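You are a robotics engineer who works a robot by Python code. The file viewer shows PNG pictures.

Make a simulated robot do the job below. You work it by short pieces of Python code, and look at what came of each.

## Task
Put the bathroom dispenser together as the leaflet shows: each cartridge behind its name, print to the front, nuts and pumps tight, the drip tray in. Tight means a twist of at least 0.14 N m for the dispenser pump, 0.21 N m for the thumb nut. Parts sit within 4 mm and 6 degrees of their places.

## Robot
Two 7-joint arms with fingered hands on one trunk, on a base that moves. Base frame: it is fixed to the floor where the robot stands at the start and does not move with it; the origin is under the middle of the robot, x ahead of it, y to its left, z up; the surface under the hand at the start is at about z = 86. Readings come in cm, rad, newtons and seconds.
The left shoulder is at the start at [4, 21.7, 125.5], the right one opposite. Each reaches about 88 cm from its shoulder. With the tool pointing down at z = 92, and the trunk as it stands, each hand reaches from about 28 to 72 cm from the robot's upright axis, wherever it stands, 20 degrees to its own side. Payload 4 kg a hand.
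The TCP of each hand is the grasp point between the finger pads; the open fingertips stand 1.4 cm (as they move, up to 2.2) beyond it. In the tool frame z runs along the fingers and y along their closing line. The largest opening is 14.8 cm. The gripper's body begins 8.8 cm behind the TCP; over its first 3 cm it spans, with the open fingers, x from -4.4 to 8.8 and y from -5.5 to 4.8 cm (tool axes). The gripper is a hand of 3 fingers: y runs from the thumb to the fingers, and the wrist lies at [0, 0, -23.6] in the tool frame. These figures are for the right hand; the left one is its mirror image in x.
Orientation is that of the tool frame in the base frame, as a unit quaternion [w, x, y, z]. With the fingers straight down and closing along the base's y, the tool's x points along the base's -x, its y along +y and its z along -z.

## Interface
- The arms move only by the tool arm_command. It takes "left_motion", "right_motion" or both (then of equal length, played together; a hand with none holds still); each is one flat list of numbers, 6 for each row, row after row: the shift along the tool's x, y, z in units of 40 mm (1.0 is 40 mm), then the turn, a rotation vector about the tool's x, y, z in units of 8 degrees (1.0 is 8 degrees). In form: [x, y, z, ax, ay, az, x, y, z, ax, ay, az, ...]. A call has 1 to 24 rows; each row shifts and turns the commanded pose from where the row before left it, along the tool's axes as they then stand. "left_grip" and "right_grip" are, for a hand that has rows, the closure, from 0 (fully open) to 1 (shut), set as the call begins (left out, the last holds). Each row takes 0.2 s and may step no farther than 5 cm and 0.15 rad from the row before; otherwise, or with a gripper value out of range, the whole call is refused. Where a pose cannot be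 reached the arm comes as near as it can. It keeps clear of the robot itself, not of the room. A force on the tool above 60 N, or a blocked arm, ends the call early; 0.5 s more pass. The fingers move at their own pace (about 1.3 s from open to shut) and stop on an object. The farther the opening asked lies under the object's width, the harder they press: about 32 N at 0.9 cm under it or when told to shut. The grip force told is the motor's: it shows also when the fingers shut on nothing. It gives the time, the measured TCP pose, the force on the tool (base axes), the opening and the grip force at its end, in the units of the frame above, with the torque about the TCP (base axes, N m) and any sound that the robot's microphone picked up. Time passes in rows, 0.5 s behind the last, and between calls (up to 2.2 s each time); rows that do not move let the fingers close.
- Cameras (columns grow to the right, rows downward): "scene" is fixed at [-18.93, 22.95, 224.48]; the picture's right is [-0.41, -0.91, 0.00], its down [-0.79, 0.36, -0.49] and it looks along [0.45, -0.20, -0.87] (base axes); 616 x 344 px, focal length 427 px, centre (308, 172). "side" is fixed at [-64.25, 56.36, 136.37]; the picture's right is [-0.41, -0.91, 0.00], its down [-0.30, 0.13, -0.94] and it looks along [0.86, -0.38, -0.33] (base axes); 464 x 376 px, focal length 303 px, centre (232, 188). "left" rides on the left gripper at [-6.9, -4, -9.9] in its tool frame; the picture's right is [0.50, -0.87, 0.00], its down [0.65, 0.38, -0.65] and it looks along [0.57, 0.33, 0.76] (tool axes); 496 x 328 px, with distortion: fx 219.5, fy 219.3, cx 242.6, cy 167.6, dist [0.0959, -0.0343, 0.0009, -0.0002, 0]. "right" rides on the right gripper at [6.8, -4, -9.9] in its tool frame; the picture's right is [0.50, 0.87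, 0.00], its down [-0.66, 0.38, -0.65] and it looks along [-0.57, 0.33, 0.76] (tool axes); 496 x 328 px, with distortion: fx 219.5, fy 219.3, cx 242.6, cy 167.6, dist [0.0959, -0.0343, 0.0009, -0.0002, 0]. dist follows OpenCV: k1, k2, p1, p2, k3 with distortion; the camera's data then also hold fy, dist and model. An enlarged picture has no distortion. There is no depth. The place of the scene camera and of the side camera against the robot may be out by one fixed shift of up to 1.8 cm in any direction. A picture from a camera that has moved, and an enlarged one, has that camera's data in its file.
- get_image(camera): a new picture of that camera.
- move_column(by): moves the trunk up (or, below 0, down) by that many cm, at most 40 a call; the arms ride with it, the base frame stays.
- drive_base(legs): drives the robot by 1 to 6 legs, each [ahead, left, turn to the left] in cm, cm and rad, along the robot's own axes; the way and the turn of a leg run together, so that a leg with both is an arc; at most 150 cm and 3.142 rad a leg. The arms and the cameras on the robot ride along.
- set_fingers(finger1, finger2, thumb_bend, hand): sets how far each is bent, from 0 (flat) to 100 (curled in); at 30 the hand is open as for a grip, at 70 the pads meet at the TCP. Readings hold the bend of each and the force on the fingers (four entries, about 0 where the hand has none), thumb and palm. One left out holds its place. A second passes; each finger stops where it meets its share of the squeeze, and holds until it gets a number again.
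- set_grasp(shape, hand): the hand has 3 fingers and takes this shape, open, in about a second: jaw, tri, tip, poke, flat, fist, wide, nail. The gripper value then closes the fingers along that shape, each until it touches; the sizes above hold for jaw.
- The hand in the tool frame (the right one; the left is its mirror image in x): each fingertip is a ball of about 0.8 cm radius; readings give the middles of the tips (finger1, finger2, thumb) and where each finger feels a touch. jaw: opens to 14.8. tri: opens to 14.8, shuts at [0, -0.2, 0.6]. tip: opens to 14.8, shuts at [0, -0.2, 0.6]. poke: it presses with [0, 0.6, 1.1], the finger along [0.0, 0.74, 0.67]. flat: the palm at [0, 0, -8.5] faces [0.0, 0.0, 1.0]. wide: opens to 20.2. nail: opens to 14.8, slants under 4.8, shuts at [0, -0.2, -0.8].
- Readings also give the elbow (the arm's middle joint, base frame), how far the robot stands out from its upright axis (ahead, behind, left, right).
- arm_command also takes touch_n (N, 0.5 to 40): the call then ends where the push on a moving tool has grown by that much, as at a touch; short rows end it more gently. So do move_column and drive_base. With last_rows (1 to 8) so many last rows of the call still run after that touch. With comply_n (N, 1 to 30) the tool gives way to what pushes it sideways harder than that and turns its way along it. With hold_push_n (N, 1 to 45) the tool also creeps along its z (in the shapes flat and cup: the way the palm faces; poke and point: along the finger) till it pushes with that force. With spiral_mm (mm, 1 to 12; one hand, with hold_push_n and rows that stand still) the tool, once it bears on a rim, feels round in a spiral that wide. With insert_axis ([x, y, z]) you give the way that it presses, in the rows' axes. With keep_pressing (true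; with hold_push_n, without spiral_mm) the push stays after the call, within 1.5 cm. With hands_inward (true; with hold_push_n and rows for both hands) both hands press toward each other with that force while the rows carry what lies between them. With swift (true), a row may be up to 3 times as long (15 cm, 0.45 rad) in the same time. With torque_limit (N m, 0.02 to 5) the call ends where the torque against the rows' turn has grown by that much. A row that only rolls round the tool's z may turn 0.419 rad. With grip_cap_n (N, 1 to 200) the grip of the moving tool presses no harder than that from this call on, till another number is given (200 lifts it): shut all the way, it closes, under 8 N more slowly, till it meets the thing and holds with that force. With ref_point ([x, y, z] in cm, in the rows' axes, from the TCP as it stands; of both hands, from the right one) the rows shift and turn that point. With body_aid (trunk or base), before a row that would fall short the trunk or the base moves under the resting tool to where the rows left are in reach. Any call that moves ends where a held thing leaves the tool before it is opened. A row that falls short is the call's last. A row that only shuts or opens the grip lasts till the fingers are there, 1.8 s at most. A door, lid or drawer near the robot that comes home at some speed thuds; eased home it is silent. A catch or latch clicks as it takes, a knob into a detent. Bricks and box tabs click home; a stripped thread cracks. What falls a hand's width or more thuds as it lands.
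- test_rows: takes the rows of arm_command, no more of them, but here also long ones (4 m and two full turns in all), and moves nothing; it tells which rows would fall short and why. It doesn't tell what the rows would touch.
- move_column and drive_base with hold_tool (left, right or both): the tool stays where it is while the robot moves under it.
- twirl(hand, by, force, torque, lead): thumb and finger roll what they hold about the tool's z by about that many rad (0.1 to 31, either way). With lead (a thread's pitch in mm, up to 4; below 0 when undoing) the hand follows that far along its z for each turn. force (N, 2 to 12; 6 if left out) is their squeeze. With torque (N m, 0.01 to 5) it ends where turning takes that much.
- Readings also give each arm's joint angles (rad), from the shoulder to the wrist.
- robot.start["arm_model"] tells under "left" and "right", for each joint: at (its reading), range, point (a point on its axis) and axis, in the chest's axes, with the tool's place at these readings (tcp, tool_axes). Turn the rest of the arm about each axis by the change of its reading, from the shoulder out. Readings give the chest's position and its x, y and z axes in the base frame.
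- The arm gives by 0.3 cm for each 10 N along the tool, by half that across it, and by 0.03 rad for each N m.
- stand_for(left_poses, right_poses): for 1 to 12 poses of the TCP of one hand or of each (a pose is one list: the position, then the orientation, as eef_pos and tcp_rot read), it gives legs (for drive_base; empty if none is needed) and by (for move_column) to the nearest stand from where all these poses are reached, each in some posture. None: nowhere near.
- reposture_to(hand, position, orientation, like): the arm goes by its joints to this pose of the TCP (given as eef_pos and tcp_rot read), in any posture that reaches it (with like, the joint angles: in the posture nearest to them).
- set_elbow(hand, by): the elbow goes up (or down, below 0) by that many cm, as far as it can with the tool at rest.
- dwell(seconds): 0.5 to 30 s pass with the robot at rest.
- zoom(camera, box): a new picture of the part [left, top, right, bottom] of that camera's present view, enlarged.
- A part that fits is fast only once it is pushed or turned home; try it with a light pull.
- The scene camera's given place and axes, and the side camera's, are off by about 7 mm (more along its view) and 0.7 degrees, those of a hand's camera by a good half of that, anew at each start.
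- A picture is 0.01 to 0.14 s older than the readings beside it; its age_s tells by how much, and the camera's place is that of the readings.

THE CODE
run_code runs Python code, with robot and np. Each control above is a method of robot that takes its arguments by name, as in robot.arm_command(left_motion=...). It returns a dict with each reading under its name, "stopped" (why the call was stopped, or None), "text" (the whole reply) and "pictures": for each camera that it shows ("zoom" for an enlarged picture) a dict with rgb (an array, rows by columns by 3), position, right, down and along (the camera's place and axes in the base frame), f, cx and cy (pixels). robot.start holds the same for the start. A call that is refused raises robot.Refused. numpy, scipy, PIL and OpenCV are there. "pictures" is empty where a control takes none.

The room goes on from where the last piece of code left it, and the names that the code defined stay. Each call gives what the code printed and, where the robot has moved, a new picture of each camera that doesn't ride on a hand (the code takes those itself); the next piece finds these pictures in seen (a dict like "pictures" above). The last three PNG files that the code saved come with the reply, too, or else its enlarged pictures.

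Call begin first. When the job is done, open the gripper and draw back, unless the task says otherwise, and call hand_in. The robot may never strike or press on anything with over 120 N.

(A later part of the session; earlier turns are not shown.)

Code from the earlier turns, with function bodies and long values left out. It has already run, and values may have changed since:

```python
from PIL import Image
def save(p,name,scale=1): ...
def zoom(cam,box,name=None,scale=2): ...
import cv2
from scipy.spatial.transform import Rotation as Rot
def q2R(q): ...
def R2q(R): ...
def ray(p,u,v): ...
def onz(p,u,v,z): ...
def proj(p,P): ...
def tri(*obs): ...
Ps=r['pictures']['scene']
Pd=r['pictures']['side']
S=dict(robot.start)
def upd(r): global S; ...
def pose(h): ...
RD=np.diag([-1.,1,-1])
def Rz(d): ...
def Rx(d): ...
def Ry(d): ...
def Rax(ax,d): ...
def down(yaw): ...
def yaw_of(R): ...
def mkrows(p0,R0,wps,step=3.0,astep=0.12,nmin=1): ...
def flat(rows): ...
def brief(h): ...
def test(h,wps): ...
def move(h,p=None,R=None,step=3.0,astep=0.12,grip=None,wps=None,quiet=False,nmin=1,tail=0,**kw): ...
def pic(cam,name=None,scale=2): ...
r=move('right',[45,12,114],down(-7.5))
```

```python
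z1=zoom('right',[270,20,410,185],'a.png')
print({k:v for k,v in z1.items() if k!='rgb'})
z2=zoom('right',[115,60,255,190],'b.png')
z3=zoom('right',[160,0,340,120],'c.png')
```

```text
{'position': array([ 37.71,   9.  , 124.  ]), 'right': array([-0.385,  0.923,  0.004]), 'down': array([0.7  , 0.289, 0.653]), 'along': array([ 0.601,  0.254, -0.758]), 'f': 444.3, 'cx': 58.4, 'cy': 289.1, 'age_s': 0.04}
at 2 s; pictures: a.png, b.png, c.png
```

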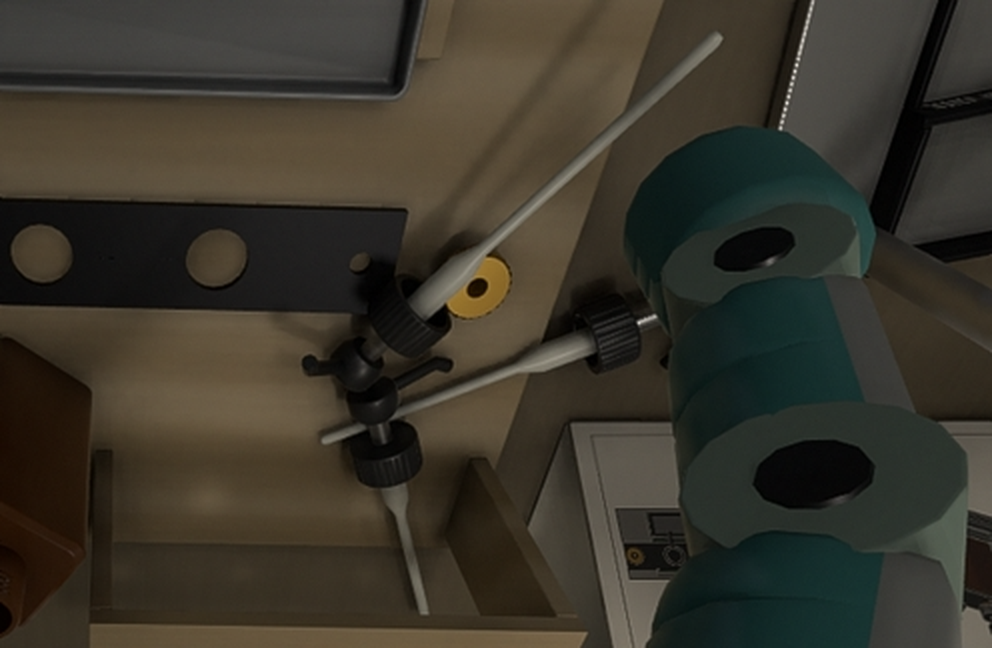

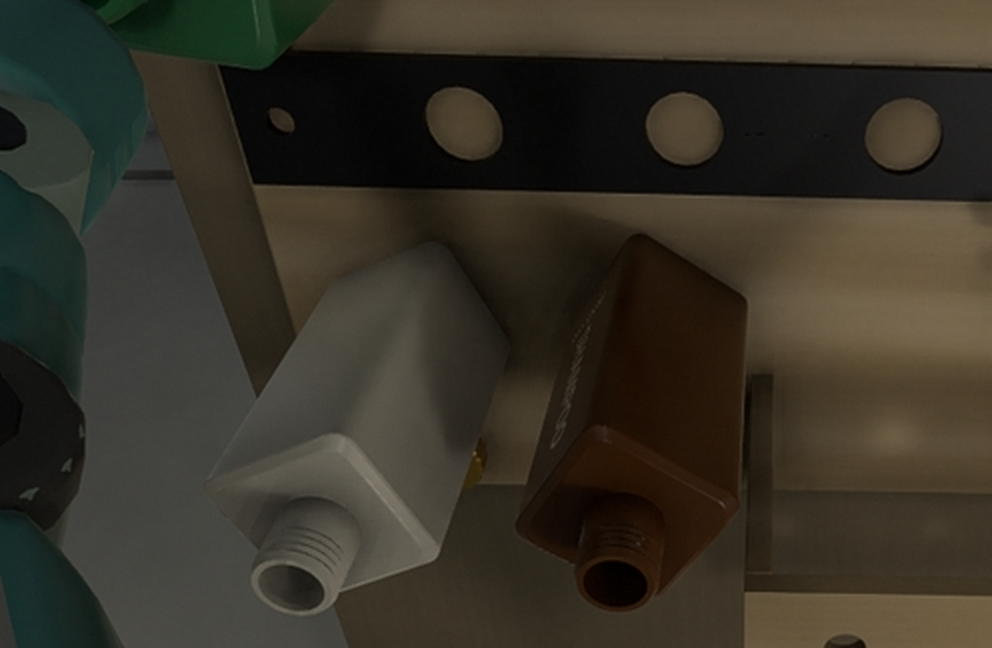

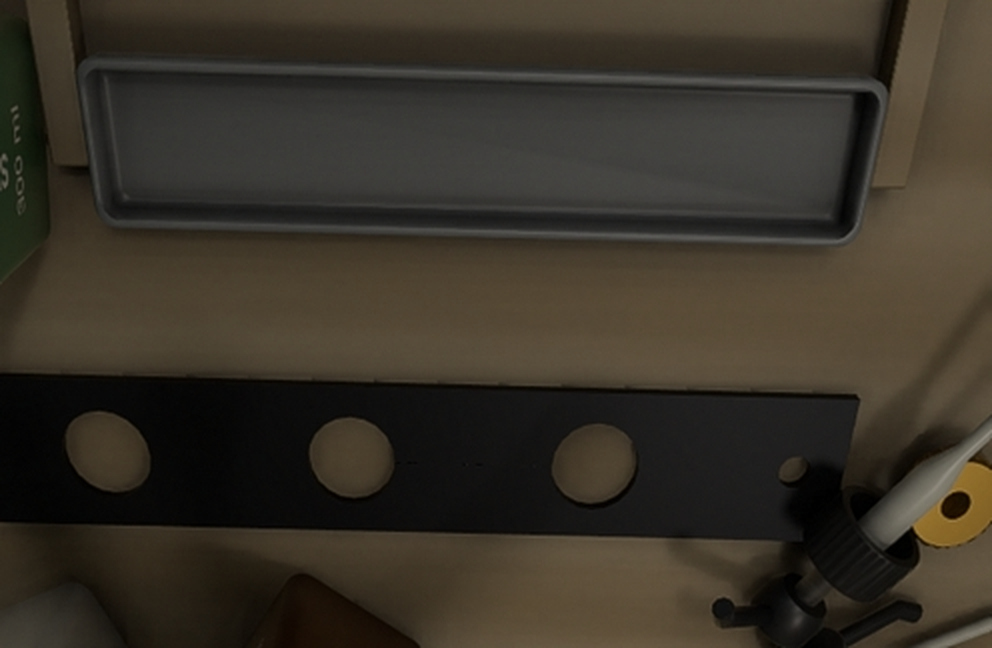

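```python
CAL={'left':np.zeros(6),'right':np.zeros(6),'scene':np.zeros(6),'side':np.zeros(6)}
def fix(p,cal=None):
    c=CAL[p['cam']] if cal is None else cal
    raw=p['raw']; M=raw[1]
    q=dict(p); q['position']=raw[0]+M@c[:3]; M2=M@Rot.from_rotvec(c[3:]).as_matrix()
    q['right'],q['down'],q['along']=M2[:,0],M2[:,1],M2[:,2]
    return q
def wrap(p,cam):
    p=dict(p); p['cam']=cam
    M=np.column_stack([p['right'],p['down'],p['along']]); U,_,Vt=np.linalg.svd(M)
    p['raw']=(np.array(p['position'],float),U@Vt)
    if cam in('left','right'): p['tcp']=pose(cam)
    return fix(p)
def pic(cam,name=None,scale=2):
    p=wrap(robot.get_image(camera=cam)['pictures'][cam],cam)
    if name: save(p,name,scale)
    return p
def zoom(cam,box,name=None,scale=2):
    p=wrap(robot.zoom(camera=cam,box=[float(b) for b in box])['pictures']['zoom'],cam)
    if name: save(p,name,scale)
    return p
def zoom_at(full,P,half,name=None,scale=2):
    cam=full['cam']; H,W=full['rgb'].shape[:2]
    c=proj(full,P); d=(np.array(P)-full['position'])@full['along']
    hh=max(half*full['f']/d,H/12); hw=hh*W/H
    hh=min(hh,H/2);hw=min(hw,W/2)
    u=np.clip(c[0],hw,W-hw); v=np.clip(c[1],hh,H-hh)
    return zoom(cam,[u-hw,v-hh,u+hw,v+hh],name,scale)
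def projN(p,P):
    P=np.asarray(P,float)-p['position']
    z=P@p['along']; x=(P@p['right'])/z; y=(P@p['down'])/z
    if 'dist' in p and p['dist'] is not None:
        k1,k2,p1,p2,k3=p['dist']; r2=x*x+y*y; s=1+k1*r2+k2*r2*r2+k3*r2**3
        x,y=x*s+2*p1*x*y+p2*(r2+2*x*x), y*s+p1*(r2+2*y*y)+2*p2*x*y
    return np.stack([x*p['f']+p['cx'],y*p.get('fy',p['f'])+p['cy']],-1)
def ortho(p,C,hx,hy=None,ppc=40,ang=0,e1=None,e2=None):
    # top view; image up = direction ang (deg from +x), image right = to the right of it
    hy=hx if hy is None else hy
    if e1 is None:
        up=Rz(ang)@[1,0,0]; e1=Rz(ang)@[0,-1,0]; e2=-up
    W,H=int(2*hx*ppc),int(2*hy*ppc)
    uu,vv=np.meshgrid((np.arange(W)-W/2)/ppc,(np.arange(H)-H/2)/ppc)
    P=np.array(C,float)+uu[...,None]*e1+vv[...,None]*e2
    m=projN(p,P).astype(np.float32)
    im=cv2.remap(np.ascontiguousarray(p['rgb']).astype(np.uint8),m[...,0],m[...,1],cv2.INTER_CUBIC)
    back=lambda u,v: np.array(C,float)+(u-W/2)/ppc*e1+(v-H/2)/ppc*e2
    return im,back
z2=wrap(z2,'right'); z3=wrap(z3,'right'); z1=wrap(z1,'right')
LM=[onz(z2,281/2,120/2,84.6),onz(z2,464/2,123/2,84.6),onz(z2,684/2,128/2,84.6),onz(z2,903/2,133/2,84.6),onz(z3,792/2,469/2,84.6),onz(z1,478/2,288/2,86)]
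print(np.array(LM))
views=[]
def grab(h,LM,half=3):
    full=pic(h); zs={}
    H,W=full['rgb'].shape[:2]
    for i,P in enumerate(LM):
        c=proj(full,P)
        if 8<c[0]<W-8 and 8<c[1]<H-8 and (P-full['position'])@full['along']>0: zs[i]=zoom_at(full,P,half)
    return full,zs
views.append(grab('right',LM))
for pp,yw in [([46,12,108],-7.5),([48,6,110],55),([53,8,110],115),([54,14,110],175),([50,17,110],240)]:
    t=test('right',[(pp,down(yw))]); print(t['text'].split('\n')[0])
    if 'every row' not in t['text']: continue
    move('right',pp,down(yw),astep=0.14); views.append(grab('right',LM))
im=np.vstack([np.hstack([v[0]['rgb'] for v in (views+views)[i:i+2]]) for i in (0,2,4)])
Image.fromarray(im).save('a.png')
```

```text
[[57.831 -1.486 84.6  ]
 [55.458  4.499 84.6  ]
 [52.637 11.749 84.6  ]
 [49.809 19.02  84.6  ]
 [47.538 25.036 84.6  ]
 [46.175 29.958 86.   ]]
every row is in reach
right t 3.6 p [ 45.88  12.01 108.16] yaw -7.3 tilt 0.3 F [-0.2, 0.0, 0.3] T [0.01, 0.01, 0.0] w 14.79 ff 0.0 q [1.7, -0.084, -1.536, 1.389, -2.105, 1.977, 2.527] elb [39.73, -15.59, 130.26] stop None
every row is in reach
right t 5.7 p [ 48.03   6.1  109.99] yaw 54.9 tilt 0.2 F [0.2, 0.4, -0.2] T [-0.01, -0.03, -0.02] w 14.79 ff 0.0 q [1.803, 0.068, -1.637, 1.47, -1.929, 1.868, 1.41] elb [39.78, -20.94, 133.83] stop None
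every row is in reach
right t 8.0 p [ 53.16   7.87 109.91] yaw 114.7 tilt 0.2 F [0.2, 0.1, -1.2] T [0.0, -0.03, 0.02] w 14.79 ff 0.1 q [1.843, -0.049, -1.759, 1.155, -1.805, 1.81, 0.169] elb [39.15, -16.47, 134.87] stop None
every row is in reach
right t 11.1 p [ 53.69  13.96 110.04] yaw 175.1 tilt 0.1 F [0.2, -0.2, -0.6] T [0.0, -0.02, -0.01] w 14.79 ff 0.0 q [1.852, -0.264, -1.831, 0.845, -1.721, 1.822, -0.995] elb [37.23, -9.21, 134.51] stop None
every row is in reach
right t 13.4 p [ 50.24  16.99 110.  ] yaw -119.9 tilt 0.2 F [0.1, 0.2, 0.2] T [0.05, -0.02, 0.02] w 14.79 ff 0.0 q [1.885, -0.3, -1.831, 0.944, -1.674, 1.773, -1.986] elb [36.63, -7.82, 135.29] stop None
at 13 s; pictures: scene, side, a.png
```

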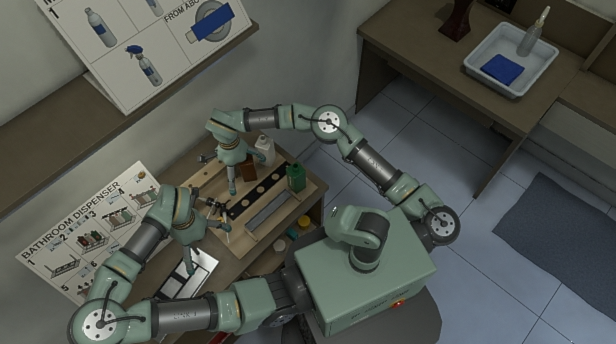

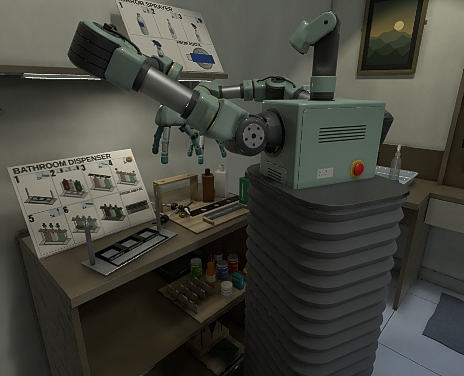

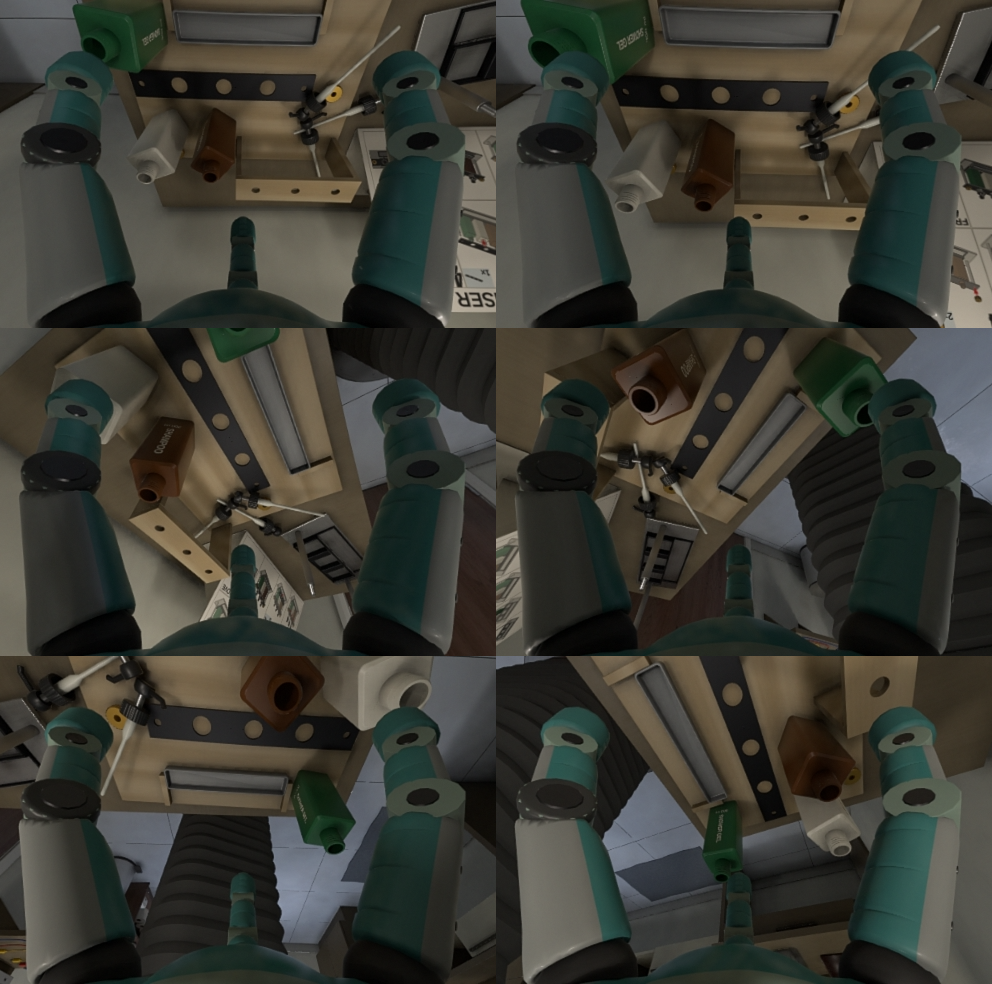

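```python
BA=22.0
A_=Rz(BA)@[1,0,0]; L_=Rz(BA)@[0,1,0]; Z_=np.array([0,0,1.])
def al(P): P=np.array(P,float); return np.array([P@A_,P@L_,P[2]])
def W_(a,l,z): return a*A_+l*L_+z*Z_
for pp,R in [([50,11,108],Rax(L_,-20)@down(172)),([53,12,108],Rax(L_,-42)@down(172)),([53,12,109],Rax(A_,25)@Rax(L_,-30)@down(172)),([50,11,108],Rax(A_,25)@down(250)) ]:
    t=test('right',[(pp,R)]); print(t['text'].split('\n')[0])
    if 'every row' not in t['text']: continue
    move('right',pp,R,astep=0.14); views.append(grab('right',LM))
im=np.vstack([np.hstack([v[0]['rgb'] for v in (views+views)[i:i+2]]) for i in (6,8)])
Image.fromarray(im).save('a.png')
tiles=[]
for full,zs in views:
    row=[]
    for i in range(6):
        row.append(ortho(zs[i],LM[i],2.2,ppc=30,ang=BA)[0] if i in zs else np.zeros((132,132,3),np.uint8))
    tiles.append(np.hstack(row))
Image.fromarray(np.vstack(tiles)).save('b.png')
```

```text
every row is in reach
right t 15.7 p [ 49.86  10.94 108.1 ] yaw 171.8 tilt 19.9 F [0.8, 0.0, 0.2] T [-0.02, -0.04, -0.03] w 14.79 ff 0.0 q [1.817, 0.037, -1.71, 1.665, -2.133, 1.553, -0.22] elb [39.34, -19.94, 133.74] stop None
every row is in reach
right t 17.0 p [ 52.79  11.95 107.84] yaw 172.1 tilt 42.0 F [-0.1, -0.6, -0.1] T [0.0, 0.01, 0.0] w 14.79 ff 0.0 q [1.794, 0.066, -1.812, 1.873, -2.616, 1.464, 0.15] elb [39.95, -21.04, 132.72] stop None
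every row is in reach
right t 18.5 p [ 53.23  11.95 109.07] yaw 164.9 tilt 38.5 F [0.6, 0.0, 0.7] T [-0.02, -0.02, 0.03] w 14.79 ff 0.1 q [1.611, 0.258, -1.545, 1.763, -2.218, 1.197, -0.031] elb [39.76, -28.02, 127.13] stop None
every row is in reach
right t 21.2 p [ 49.89  11.02 108.16] yaw -109.7 tilt 25.2 F [0.3, 0.0, -0.8] T [-0.02, 0.01, 0.01] w 14.79 ff 0.0 q [1.696, 0.124, -1.635, 1.326, -1.55, 1.471, -2.08] elb [40.15, -23.46, 129.37] stop None
at 21 s; pictures: scene, side, a.png, b.png
```

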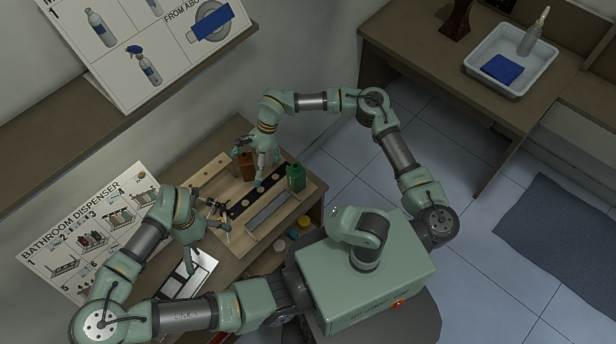

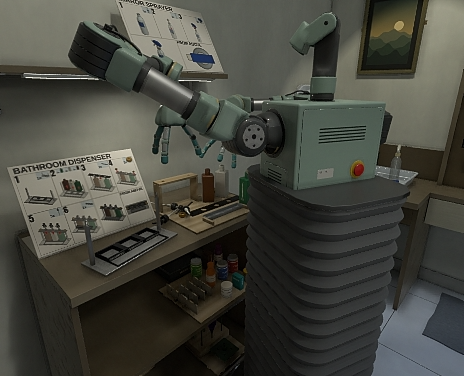

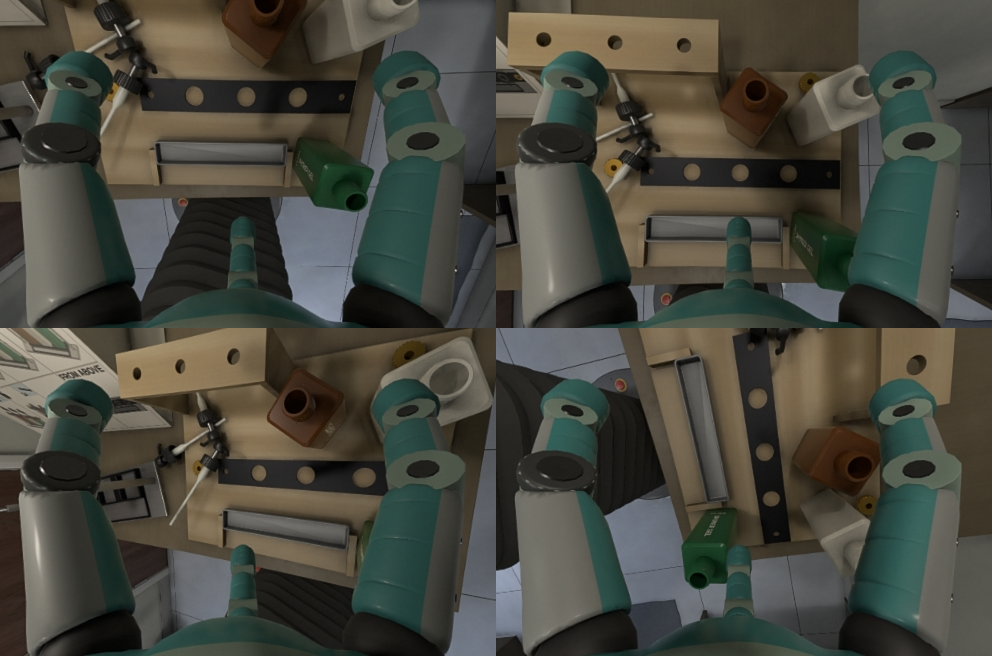

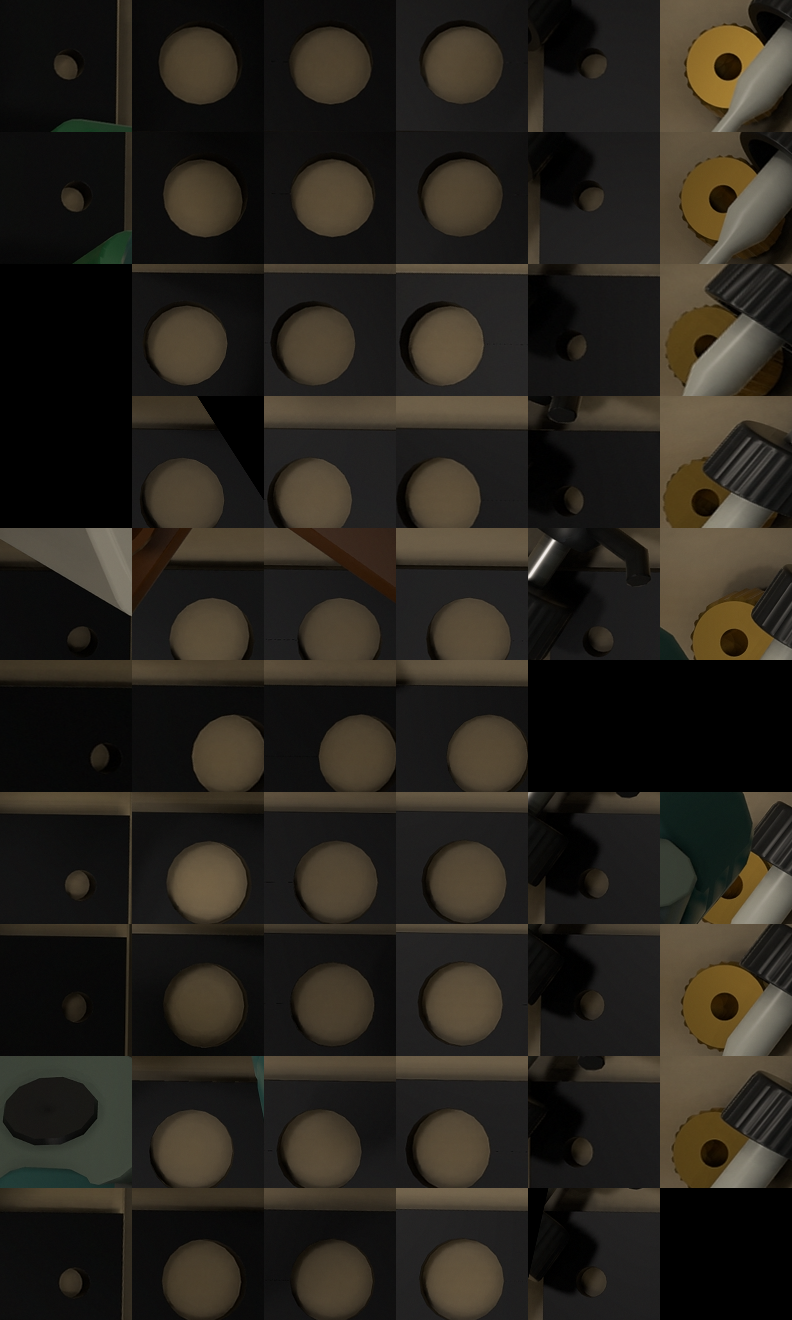

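```python
from scipy.optimize import least_squares
def blob(p,P,area,half=3.2,dark=False,thr=None,dbg=False):
    ppc=40
    im,back=ortho(p,P,half,ppc=ppc,ang=BA)
    g=im.astype(float)
    f=cv2.GaussianBlur((g[...,0]-g[...,2]).astype(np.float32),(0,0),1.0)
    best=None
    for t in ([thr] if thr else [14,10,7,5]):
        n,lab,st,cen=cv2.connectedComponentsWithStats((f>t).astype(np.uint8))
        for k in range(1,n):
            a=st[k,4]/ppc**2
            if area*0.6<a<area*1.35 and st[k,0]>0 and st[k,1]>0 and st[k,0]+st[k,2]<im.shape[1] and st[k,1]+st[k,3]<im.shape[0]:
                m=lab==k; lev=np.median(f[m])*0.5
                md=cv2.dilate(m.astype(np.uint8),np.ones((7,7),np.uint8))>0
                m2=md&(f>lev); yy,xx=np.nonzero(m2)
                best=back(xx.mean(),yy.mean()); break
        if best is not None: break
    return None if best is None else proj(p,best)
obs=[]
for vi,(full,zs) in enumerate(views):
    for i in range(5):
        if i in zs:
            uv=blob(zs[i],LM[i],5.2 if i in(1,2,3) else 0.5)
            if uv is not None: obs.append((vi,i,zs[i],uv))
print(len(obs))
def resid(x,obs):
    out=[]
    for vi,i,p,uv in obs:
        q=fix(p,x[:6]); X=x[6+3*i:9+3*i]
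        out+=list((proj(q,X)-uv)/p['f']*((X-q['position'])@q['along']))
    return np.array(out)
x0=np.r_[np.zeros(6),np.array(LM[:5]).ravel()]
sol=least_squares(resid,x0,args=(obs,),loss='soft_l1',f_scale=0.05)
print(sol.x[:3],np.degrees(sol.x[3:6])); print(sol.x[6:].reshape(-1,3))
rr=resid(sol.x,obs).reshape(-1,2)
for o,e in zip(obs,rr): print(o[0],o[1],e,end=' | ')
print(rr.std())
```

```text
46
[ 0.181  0.616 -0.423] [ 0.585 -0.324 -0.429]
[[56.953 -1.328 86.779]
 [54.678  4.396 86.753]
 [51.927 11.37  86.781]
 [49.18  18.357 86.79 ]
 [46.964 24.286 86.43 ]]
0 0 [-0.035 -0.035] | 0 1 [-0.075 -0.059] | 0 2 [-0.058 -0.048] | 0 3 [-0.02  -0.053] | 0 4 [ 0.076 -0.094] | 1 0 [ 0.025 -0.012] | 1 1 [-0.048 -0.02 ] | 1 2 [-0.062 -0.013] | 1 3 [-0.052 -0.011] | 1 4 [ 0.009 -0.056] | 2 1 [0.023 0.189] | 2 2 [-0.011  0.171] | 2 3 [-0.022  0.205] | 2 4 [-0.075  0.158] | 3 1 [ 0.    -0.089] | 3 2 [ 0.039 -0.087] | 3 3 [ 0.04  -0.055] | 3 4 [3.096 0.055] | 4 0 [-0.014  0.053] | 4 1 [-0.026  0.061] | 4 2 [-0.037  0.047] | 4 3 [-0.028  0.04 ] | 4 4 [0.249 2.659] | 5 0 [0.093 0.005] | 5 1 [ 0.07  -0.014] | 5 2 [ 0.05  -0.018] | 5 3 [ 0.039 -0.039] | 6 0 [-0.07  -0.027] | 6 1 [-0.059  0.004] | 6 2 [-0.036  0.028] | 6 3 [-0.008  0.041] | 6 4 [ 0.023 -0.068] | 7 0 [-0.023  0.021] | 7 1 [-0.01   0.066] | 7 2 [-0.004  0.078] | 7 3 [-0.003  0.071] | 7 4 [ 0.017 -0.031] | 8 1 [-0.05  -0.124] | 8 2 [-0.047 -0.088] | 8 3 [-0.077 -0.056] | 8 4 [-0.013 -0.168] | 9 0 [0.174 0.135] | 9 1 [0.141 0.093] | 9 2 [ 0.137 -0.002] | 9 3 [0.091 0.018] | 9 4 [ 0.173 -0.01 ] | 0.4265646907531818
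at 21 s; pictures: none, as the robot has not moved
```

```python
obs=[o for o,e in zip(obs,rr) if np.abs(e).max()<1]
sol=least_squares(resid,sol.x,args=(obs,),loss='soft_l1',f_scale=0.1)
print(sol.x[:3],np.degrees(sol.x[3:6])); LMc=sol.x[6:].reshape(-1,3); print(LMc, resid(sol.x,obs).std())
CAL['right']=sol.x[:6].copy(); obsR=obs
print([al(x) for x in LMc])
def grid(im,step=100):
    im=im.copy()
    for x in range(0,im.shape[1],step): cv2.line(im,(x,0),(x,6),(255,255,0),1); cv2.putText(im,str(x),(x+2,16),0,0.4,(255,255,0),1)
    for y in range(0,im.shape[0],step): cv2.line(im,(0,y),(6,y),(255,255,0),1); cv2.putText(im,str(y),(8,y+4),0,0.4,(255,255,0),1)
    return im
def bright(im,g=0.7,k=1.15): return np.clip(255*(im/255.)**g*k,0,255).astype(np.uint8)
def save(p,name,scale=1,g=0.75):
    a=p['rgb'] if isinstance(p,dict) else p
    im=Image.fromarray(bright(a.astype(np.uint8),g))
    if scale!=1: im=im.resize((int(im.width*scale),int(im.height*scale)),Image.LANCZOS)
    im.save(name)
move('right',W_(58,-15,112),Rax(L_,-20)@down(172),astep=0.14)
f1=pic('right','a.png')
b1=zoom_at(f1,W_(60,-17,98),6,'b.png')
g1=zoom_at(f1,W_(45,-22,98),6,'c.png')
```

```text
[ 0.349  0.599 -0.498] [ 0.489 -0.577 -0.49 ]
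[[56.929 -1.342 86.842]
 [54.663  4.373 86.787]
 [51.92  11.352 86.814]
 [49.178 18.349 86.821]
 [46.921 24.119 86.813]] 0.06732898231729029
[array([ 52.281, -22.57 ,  86.842]), array([ 52.321, -16.423,  86.787]), array([52.392, -8.924, 86.814]), array([52.471, -1.41 , 86.821]), array([52.539,  4.785, 86.813])]
right t 23.8 p [ 59.49   7.78 111.97] yaw 171.7 tilt 19.8 F [0.2, -0.4, 0.9] T [0.01, -0.02, -0.02] w 14.79 ff 0.0 q [1.887, 0.042, -1.782, 1.3, -1.916, 1.48, -0.592] elb [39.01, -20.21, 135.78] stop None
at 24 s; pictures: scene, side, a.png, b.png, c.png
```

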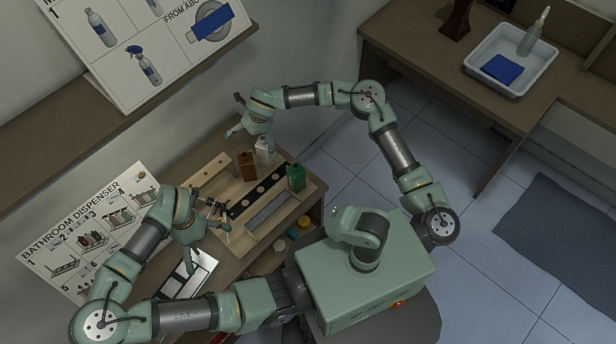

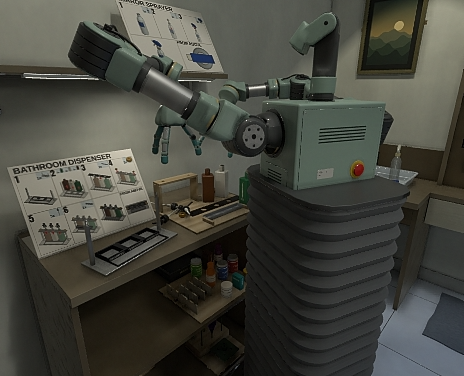

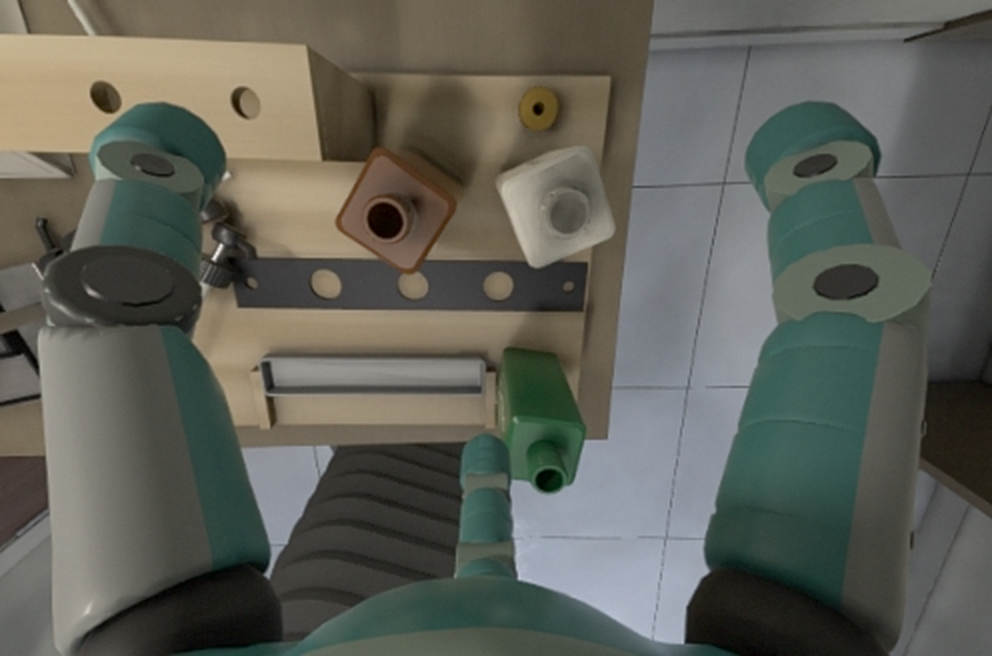

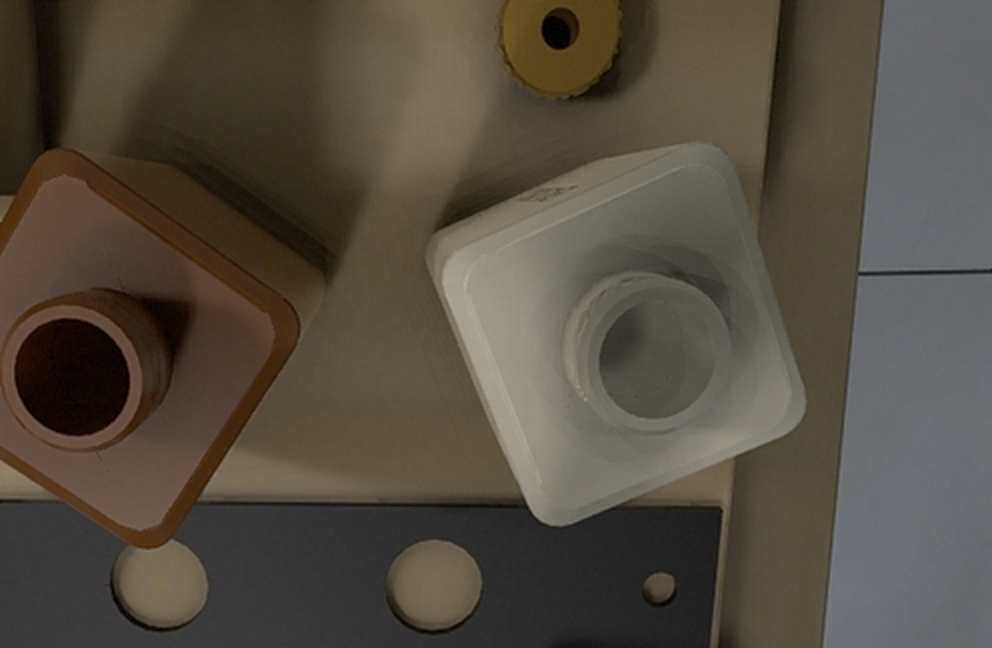

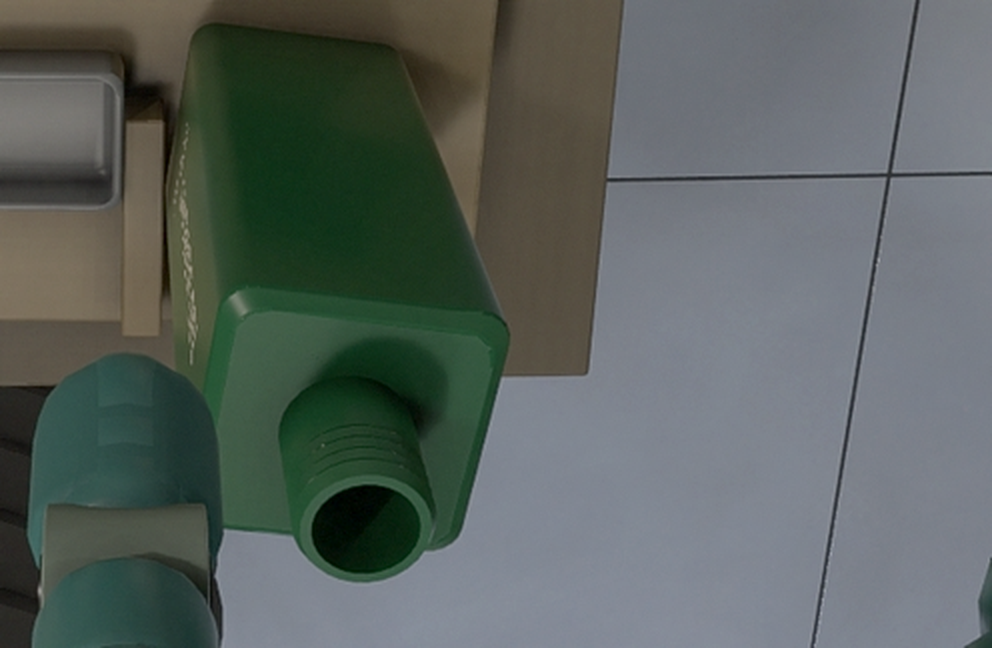

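```python
z2=fix(z2); z1=fix(z1); z3=fix(z3)
Xb,e=tri((z2,613/2,579/2),(b1,72/2,375/2)); print(al(Xb),e)
Xw,e=tri((z2,294/2,585/2),(b1,657/2,360/2)); print(al(Xw),e)
Xg=onz(g1,366/2,528/2,Xb[2]); print(al(Xg))
b2=zoom_at(f1,Xb-[0,0,2],5)
t=[]
for p,X in((b2,Xb),(b1,Xw),(g1,Xg)):
    t.append(np.vstack([ortho(p,X,4,ppc=50,ang=BA)[0][100:300],ortho(p,X-[0,0,2.8],4,ppc=50,ang=BA)[0]]))
save(grid(np.hstack(t)),'a.png')
```

```text
[ 59.424 -10.056 101.981] [0.042 0.042]
[ 59.706 -19.064 102.113] [0.131 0.131]
[ 43.692 -19.068 101.981]
at 24 s; pictures: a.png
```

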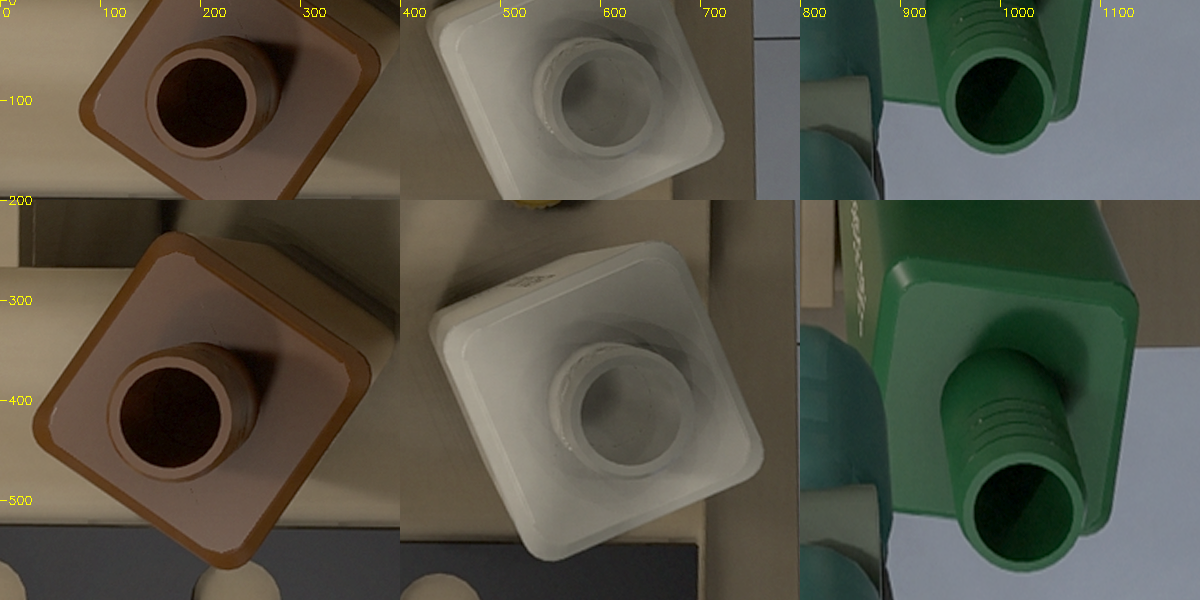

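```python
BOT={'brown':(Xb.copy(),-125.0),'white':(Xw.copy(),22.3),'green':(Xg.copy(),84.4)}
move('right',W_(48,-12,114),Rax(L_,-20)@down(172),astep=0.14)
def grip(h,g,n=1,**kw):
    r=upd(robot.arm_command(**{h+'_motion':[0.0]*6*n,h+'_grip':float(g)},**kw)); return r
ims=[]
for sh in ['jaw','tri','tip','nail']:
    r=upd(robot.set_grasp(shape=sh,hand='right'))
    for g in (0.5,0.7,0.8,0.9,1.0):
        grip('right',g)
        print(sh,g,S['right_grip_width'],S['right_bend'],S['right_fingertips'],S['right_finger_force'])
        if g==0.8: ims.append(pic('right')['rgb'])
save(np.vstack([np.hstack(ims[:2]),np.hstack(ims[2:])]),'a.png')
```

```text
right t 25.2 p [ 48.88   6.74 114.03] yaw 172.1 tilt 19.9 F [0.4, 0.0, 0.4] T [0.01, -0.02, -0.02] w 14.79 ff 0.1 q [1.988, 0.143, -1.728, 1.756, -1.962, 1.531, -0.255] elb [37.66, -23.88, 139.84] stop None
jaw 0.5 7.34 [50.0, 50.0, 50.0] [[3.77, 2.13, 0.66], [-3.8, 2.28, 0.58], [0.04, -4.45, 0.66]] 0.0
jaw 0.7 4.32 [59.0, 59.0, 59.0] [[2.53, 1.42, 0.61], [-2.55, 1.41, 0.57], [0.01, -2.98, 0.58]] 0.0
jaw 0.8 3.05 [63.0, 63.0, 62.0] [[1.85, 1.1, 0.5], [-1.74, 1.1, 0.49], [-0.02, -2.18, 0.51]] 0.1
jaw 0.9 1.36 [67.0, 67.0, 66.0] [[1.29, 0.75, 0.53], [-1.18, 0.68, 0.5], [0.0, -1.4, 0.64]] 0.0
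jaw 1.0 0.0 [71.0, 71.0, 70.0] [[0.51, 0.36, 0.6], [-0.52, 0.39, 0.58], [-0.03, -0.55, 0.6]] 32.1
tri 0.5 7.27 [50.0, 50.0, 50.0] [[3.94, 2.17, 0.66], [-3.85, 2.24, 0.68], [0.07, -4.53, 0.58]] 0.1
tri 0.7 4.49 [59.0, 59.0, 58.0] [[2.58, 1.39, 0.53], [-2.55, 1.52, 0.61], [0.04, -2.95, 0.6]] 0.0
tri 0.8 2.78 [66.0, 67.0, 63.0] [[1.43, 0.8, 0.46], [-1.34, 0.74, 0.36], [0.02, -1.84, 0.4]] 0.0
tri 0.9 1.38 [68.0, 68.0, 66.0] [[1.19, 0.67, 0.52], [-1.13, 0.75, 0.51], [0.03, -1.46, 0.51]] 0.0
tri 1.0 0.0 [71.0, 71.0, 70.0] [[0.56, 0.33, 0.63], [-0.47, 0.3, 0.56], [-0.04, -0.49, 0.53]] 32.2
tip 0.5 7.33 [51.0, 50.0, 50.0] [[3.79, 2.2, 0.57], [-3.78, 2.16, 0.66], [0.04, -4.45, 0.57]] 0.1
tip 0.7 3.71 [68.0, 68.0, 61.0] [[1.3, 0.82, 0.09], [-1.37, 0.84, 0.13], [0.01, -1.96, 0.23]] 0.0
tip 0.8 2.75 [63.0, 63.0, 62.0] [[1.86, 1.07, 0.56], [-1.87, 1.02, 0.58], [-0.02, -2.19, 0.62]] 0.1
tip 0.9 1.36 [67.0, 67.0, 66.0] [[1.21, 0.73, 0.63], [-1.18, 0.61, 0.55], [0.02, -1.49, 0.64]] 0.1
tip 1.0 0.0 [71.0, 71.0, 70.0] [[0.49, 0.3, 0.53], [-0.53, 0.34, 0.49], [0.05, -0.48, 0.57]] 31.7
nail 0.5 7.19 [51.0, 51.0, 50.0] [[3.7, 2.17, 0.62], [-3.71, 2.21, 0.63], [0.0, -4.41, 0.63]] 0.1
nail 0.7 4.58 [64.0, 64.0, 51.0] [[2.35, 1.42, -0.93], [-2.42, 1.39, -0.88], [0.04, -3.01, -0.63]] 0.1
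nail 0.8 2.79 [69.0, 69.0, 55.0] [[1.77, 1.05, -0.92], [-1.78, 1.01, -0.81], [0.02, -2.2, -0.92]] 0.0
nail 0.9 1.5 [72.0, 72.0, 59.0] [[1.29, 0.68, -0.95], [-1.29, 0.73, -0.92], [0.06, -1.62, -0.75]] 0.0
nail 1.0 0.01 [75.0, 75.0, 84.0] [[0.6, 0.34, -0.76], [-0.53, 0.39, -0.83], [-0.04, -0.51, -0.89]] 32.2
at 56 s; pictures: scene, side, a.png
```

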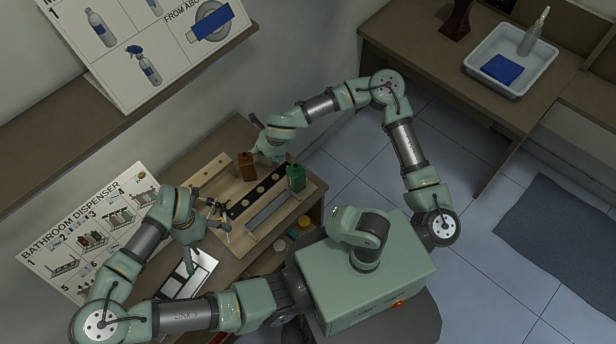

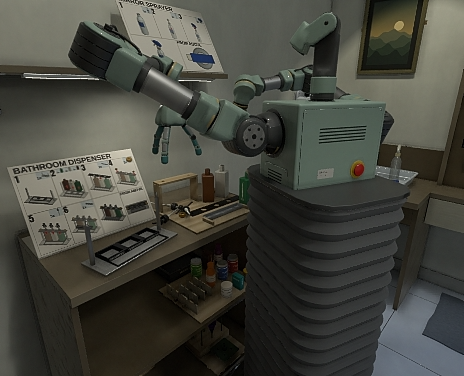

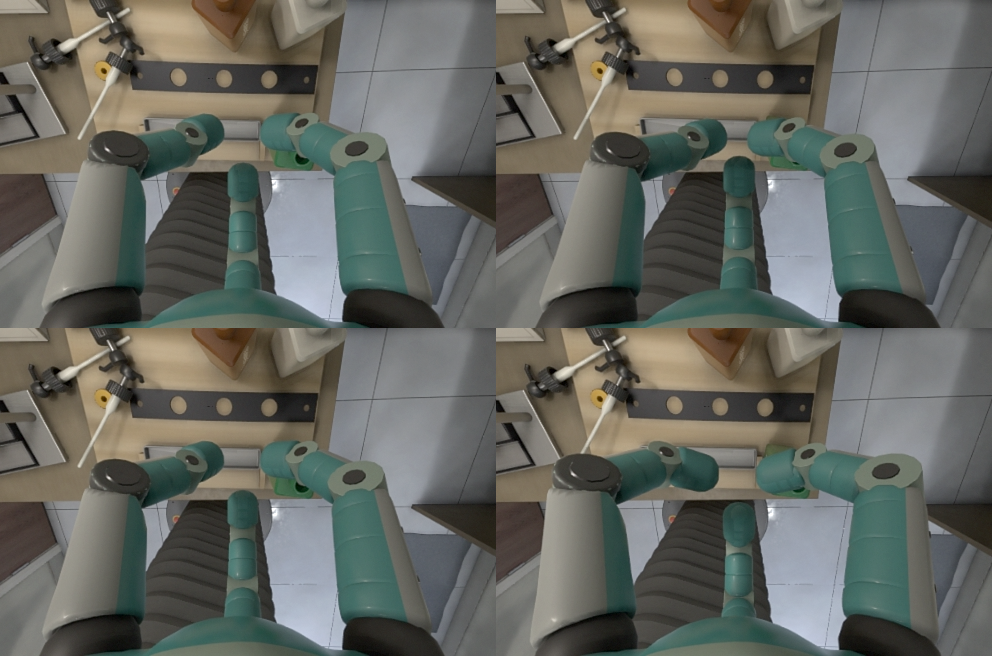

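```python
upd(robot.set_grasp(shape='jaw',hand='right'))
move('right',[36,-22,116],down(150),astep=0.14)
viewsL=[]
pp,R=W_(47,33,113),Rax(L_,-25)@down(52)
t=test('left',[(pp,R)]); print(t['text'])
move('left',pp,R,astep=0.14)
fl=pic('left','a.png')
zb1=zoom_at(fl,W_(47,26,88),7,'b.png'); zb2=zoom_at(fl,W_(45,41,88),7,'c.png')
```

```text
right t 59.9 p [ 36.   -21.88 115.72] yaw 150.0 tilt 0.5 F [0.0, -0.8, -0.2] T [0.0, 0.02, -0.03] w 14.69 ff 0.1 q [2.161, 0.887, -1.791, 2.232, -1.726, 1.862, -0.34] elb [25.28, -48.25, 139.08] stop None
every row is in reach
left fingertips at the last pose, as now bent (base frame): [[32.1, 56.3, 114.5], [24.4, 45.6, 109.3], [37.4, 43.1, 114.5]]
left t 62.3 p [ 31.12  48.5  113.12] yaw 52.1 tilt 25.1 F [-0.1, 0.1, -0.2] T [-0.01, 0.0, -0.03] w 14.78 ff 0.1 q [0.878, 1.963, -0.709, 2.389, -2.051, 1.506, -0.506] elb [-3.8, 56.18, 134.96] stop None
at 62 s; pictures: scene, side, a.png, b.png, c.png
```

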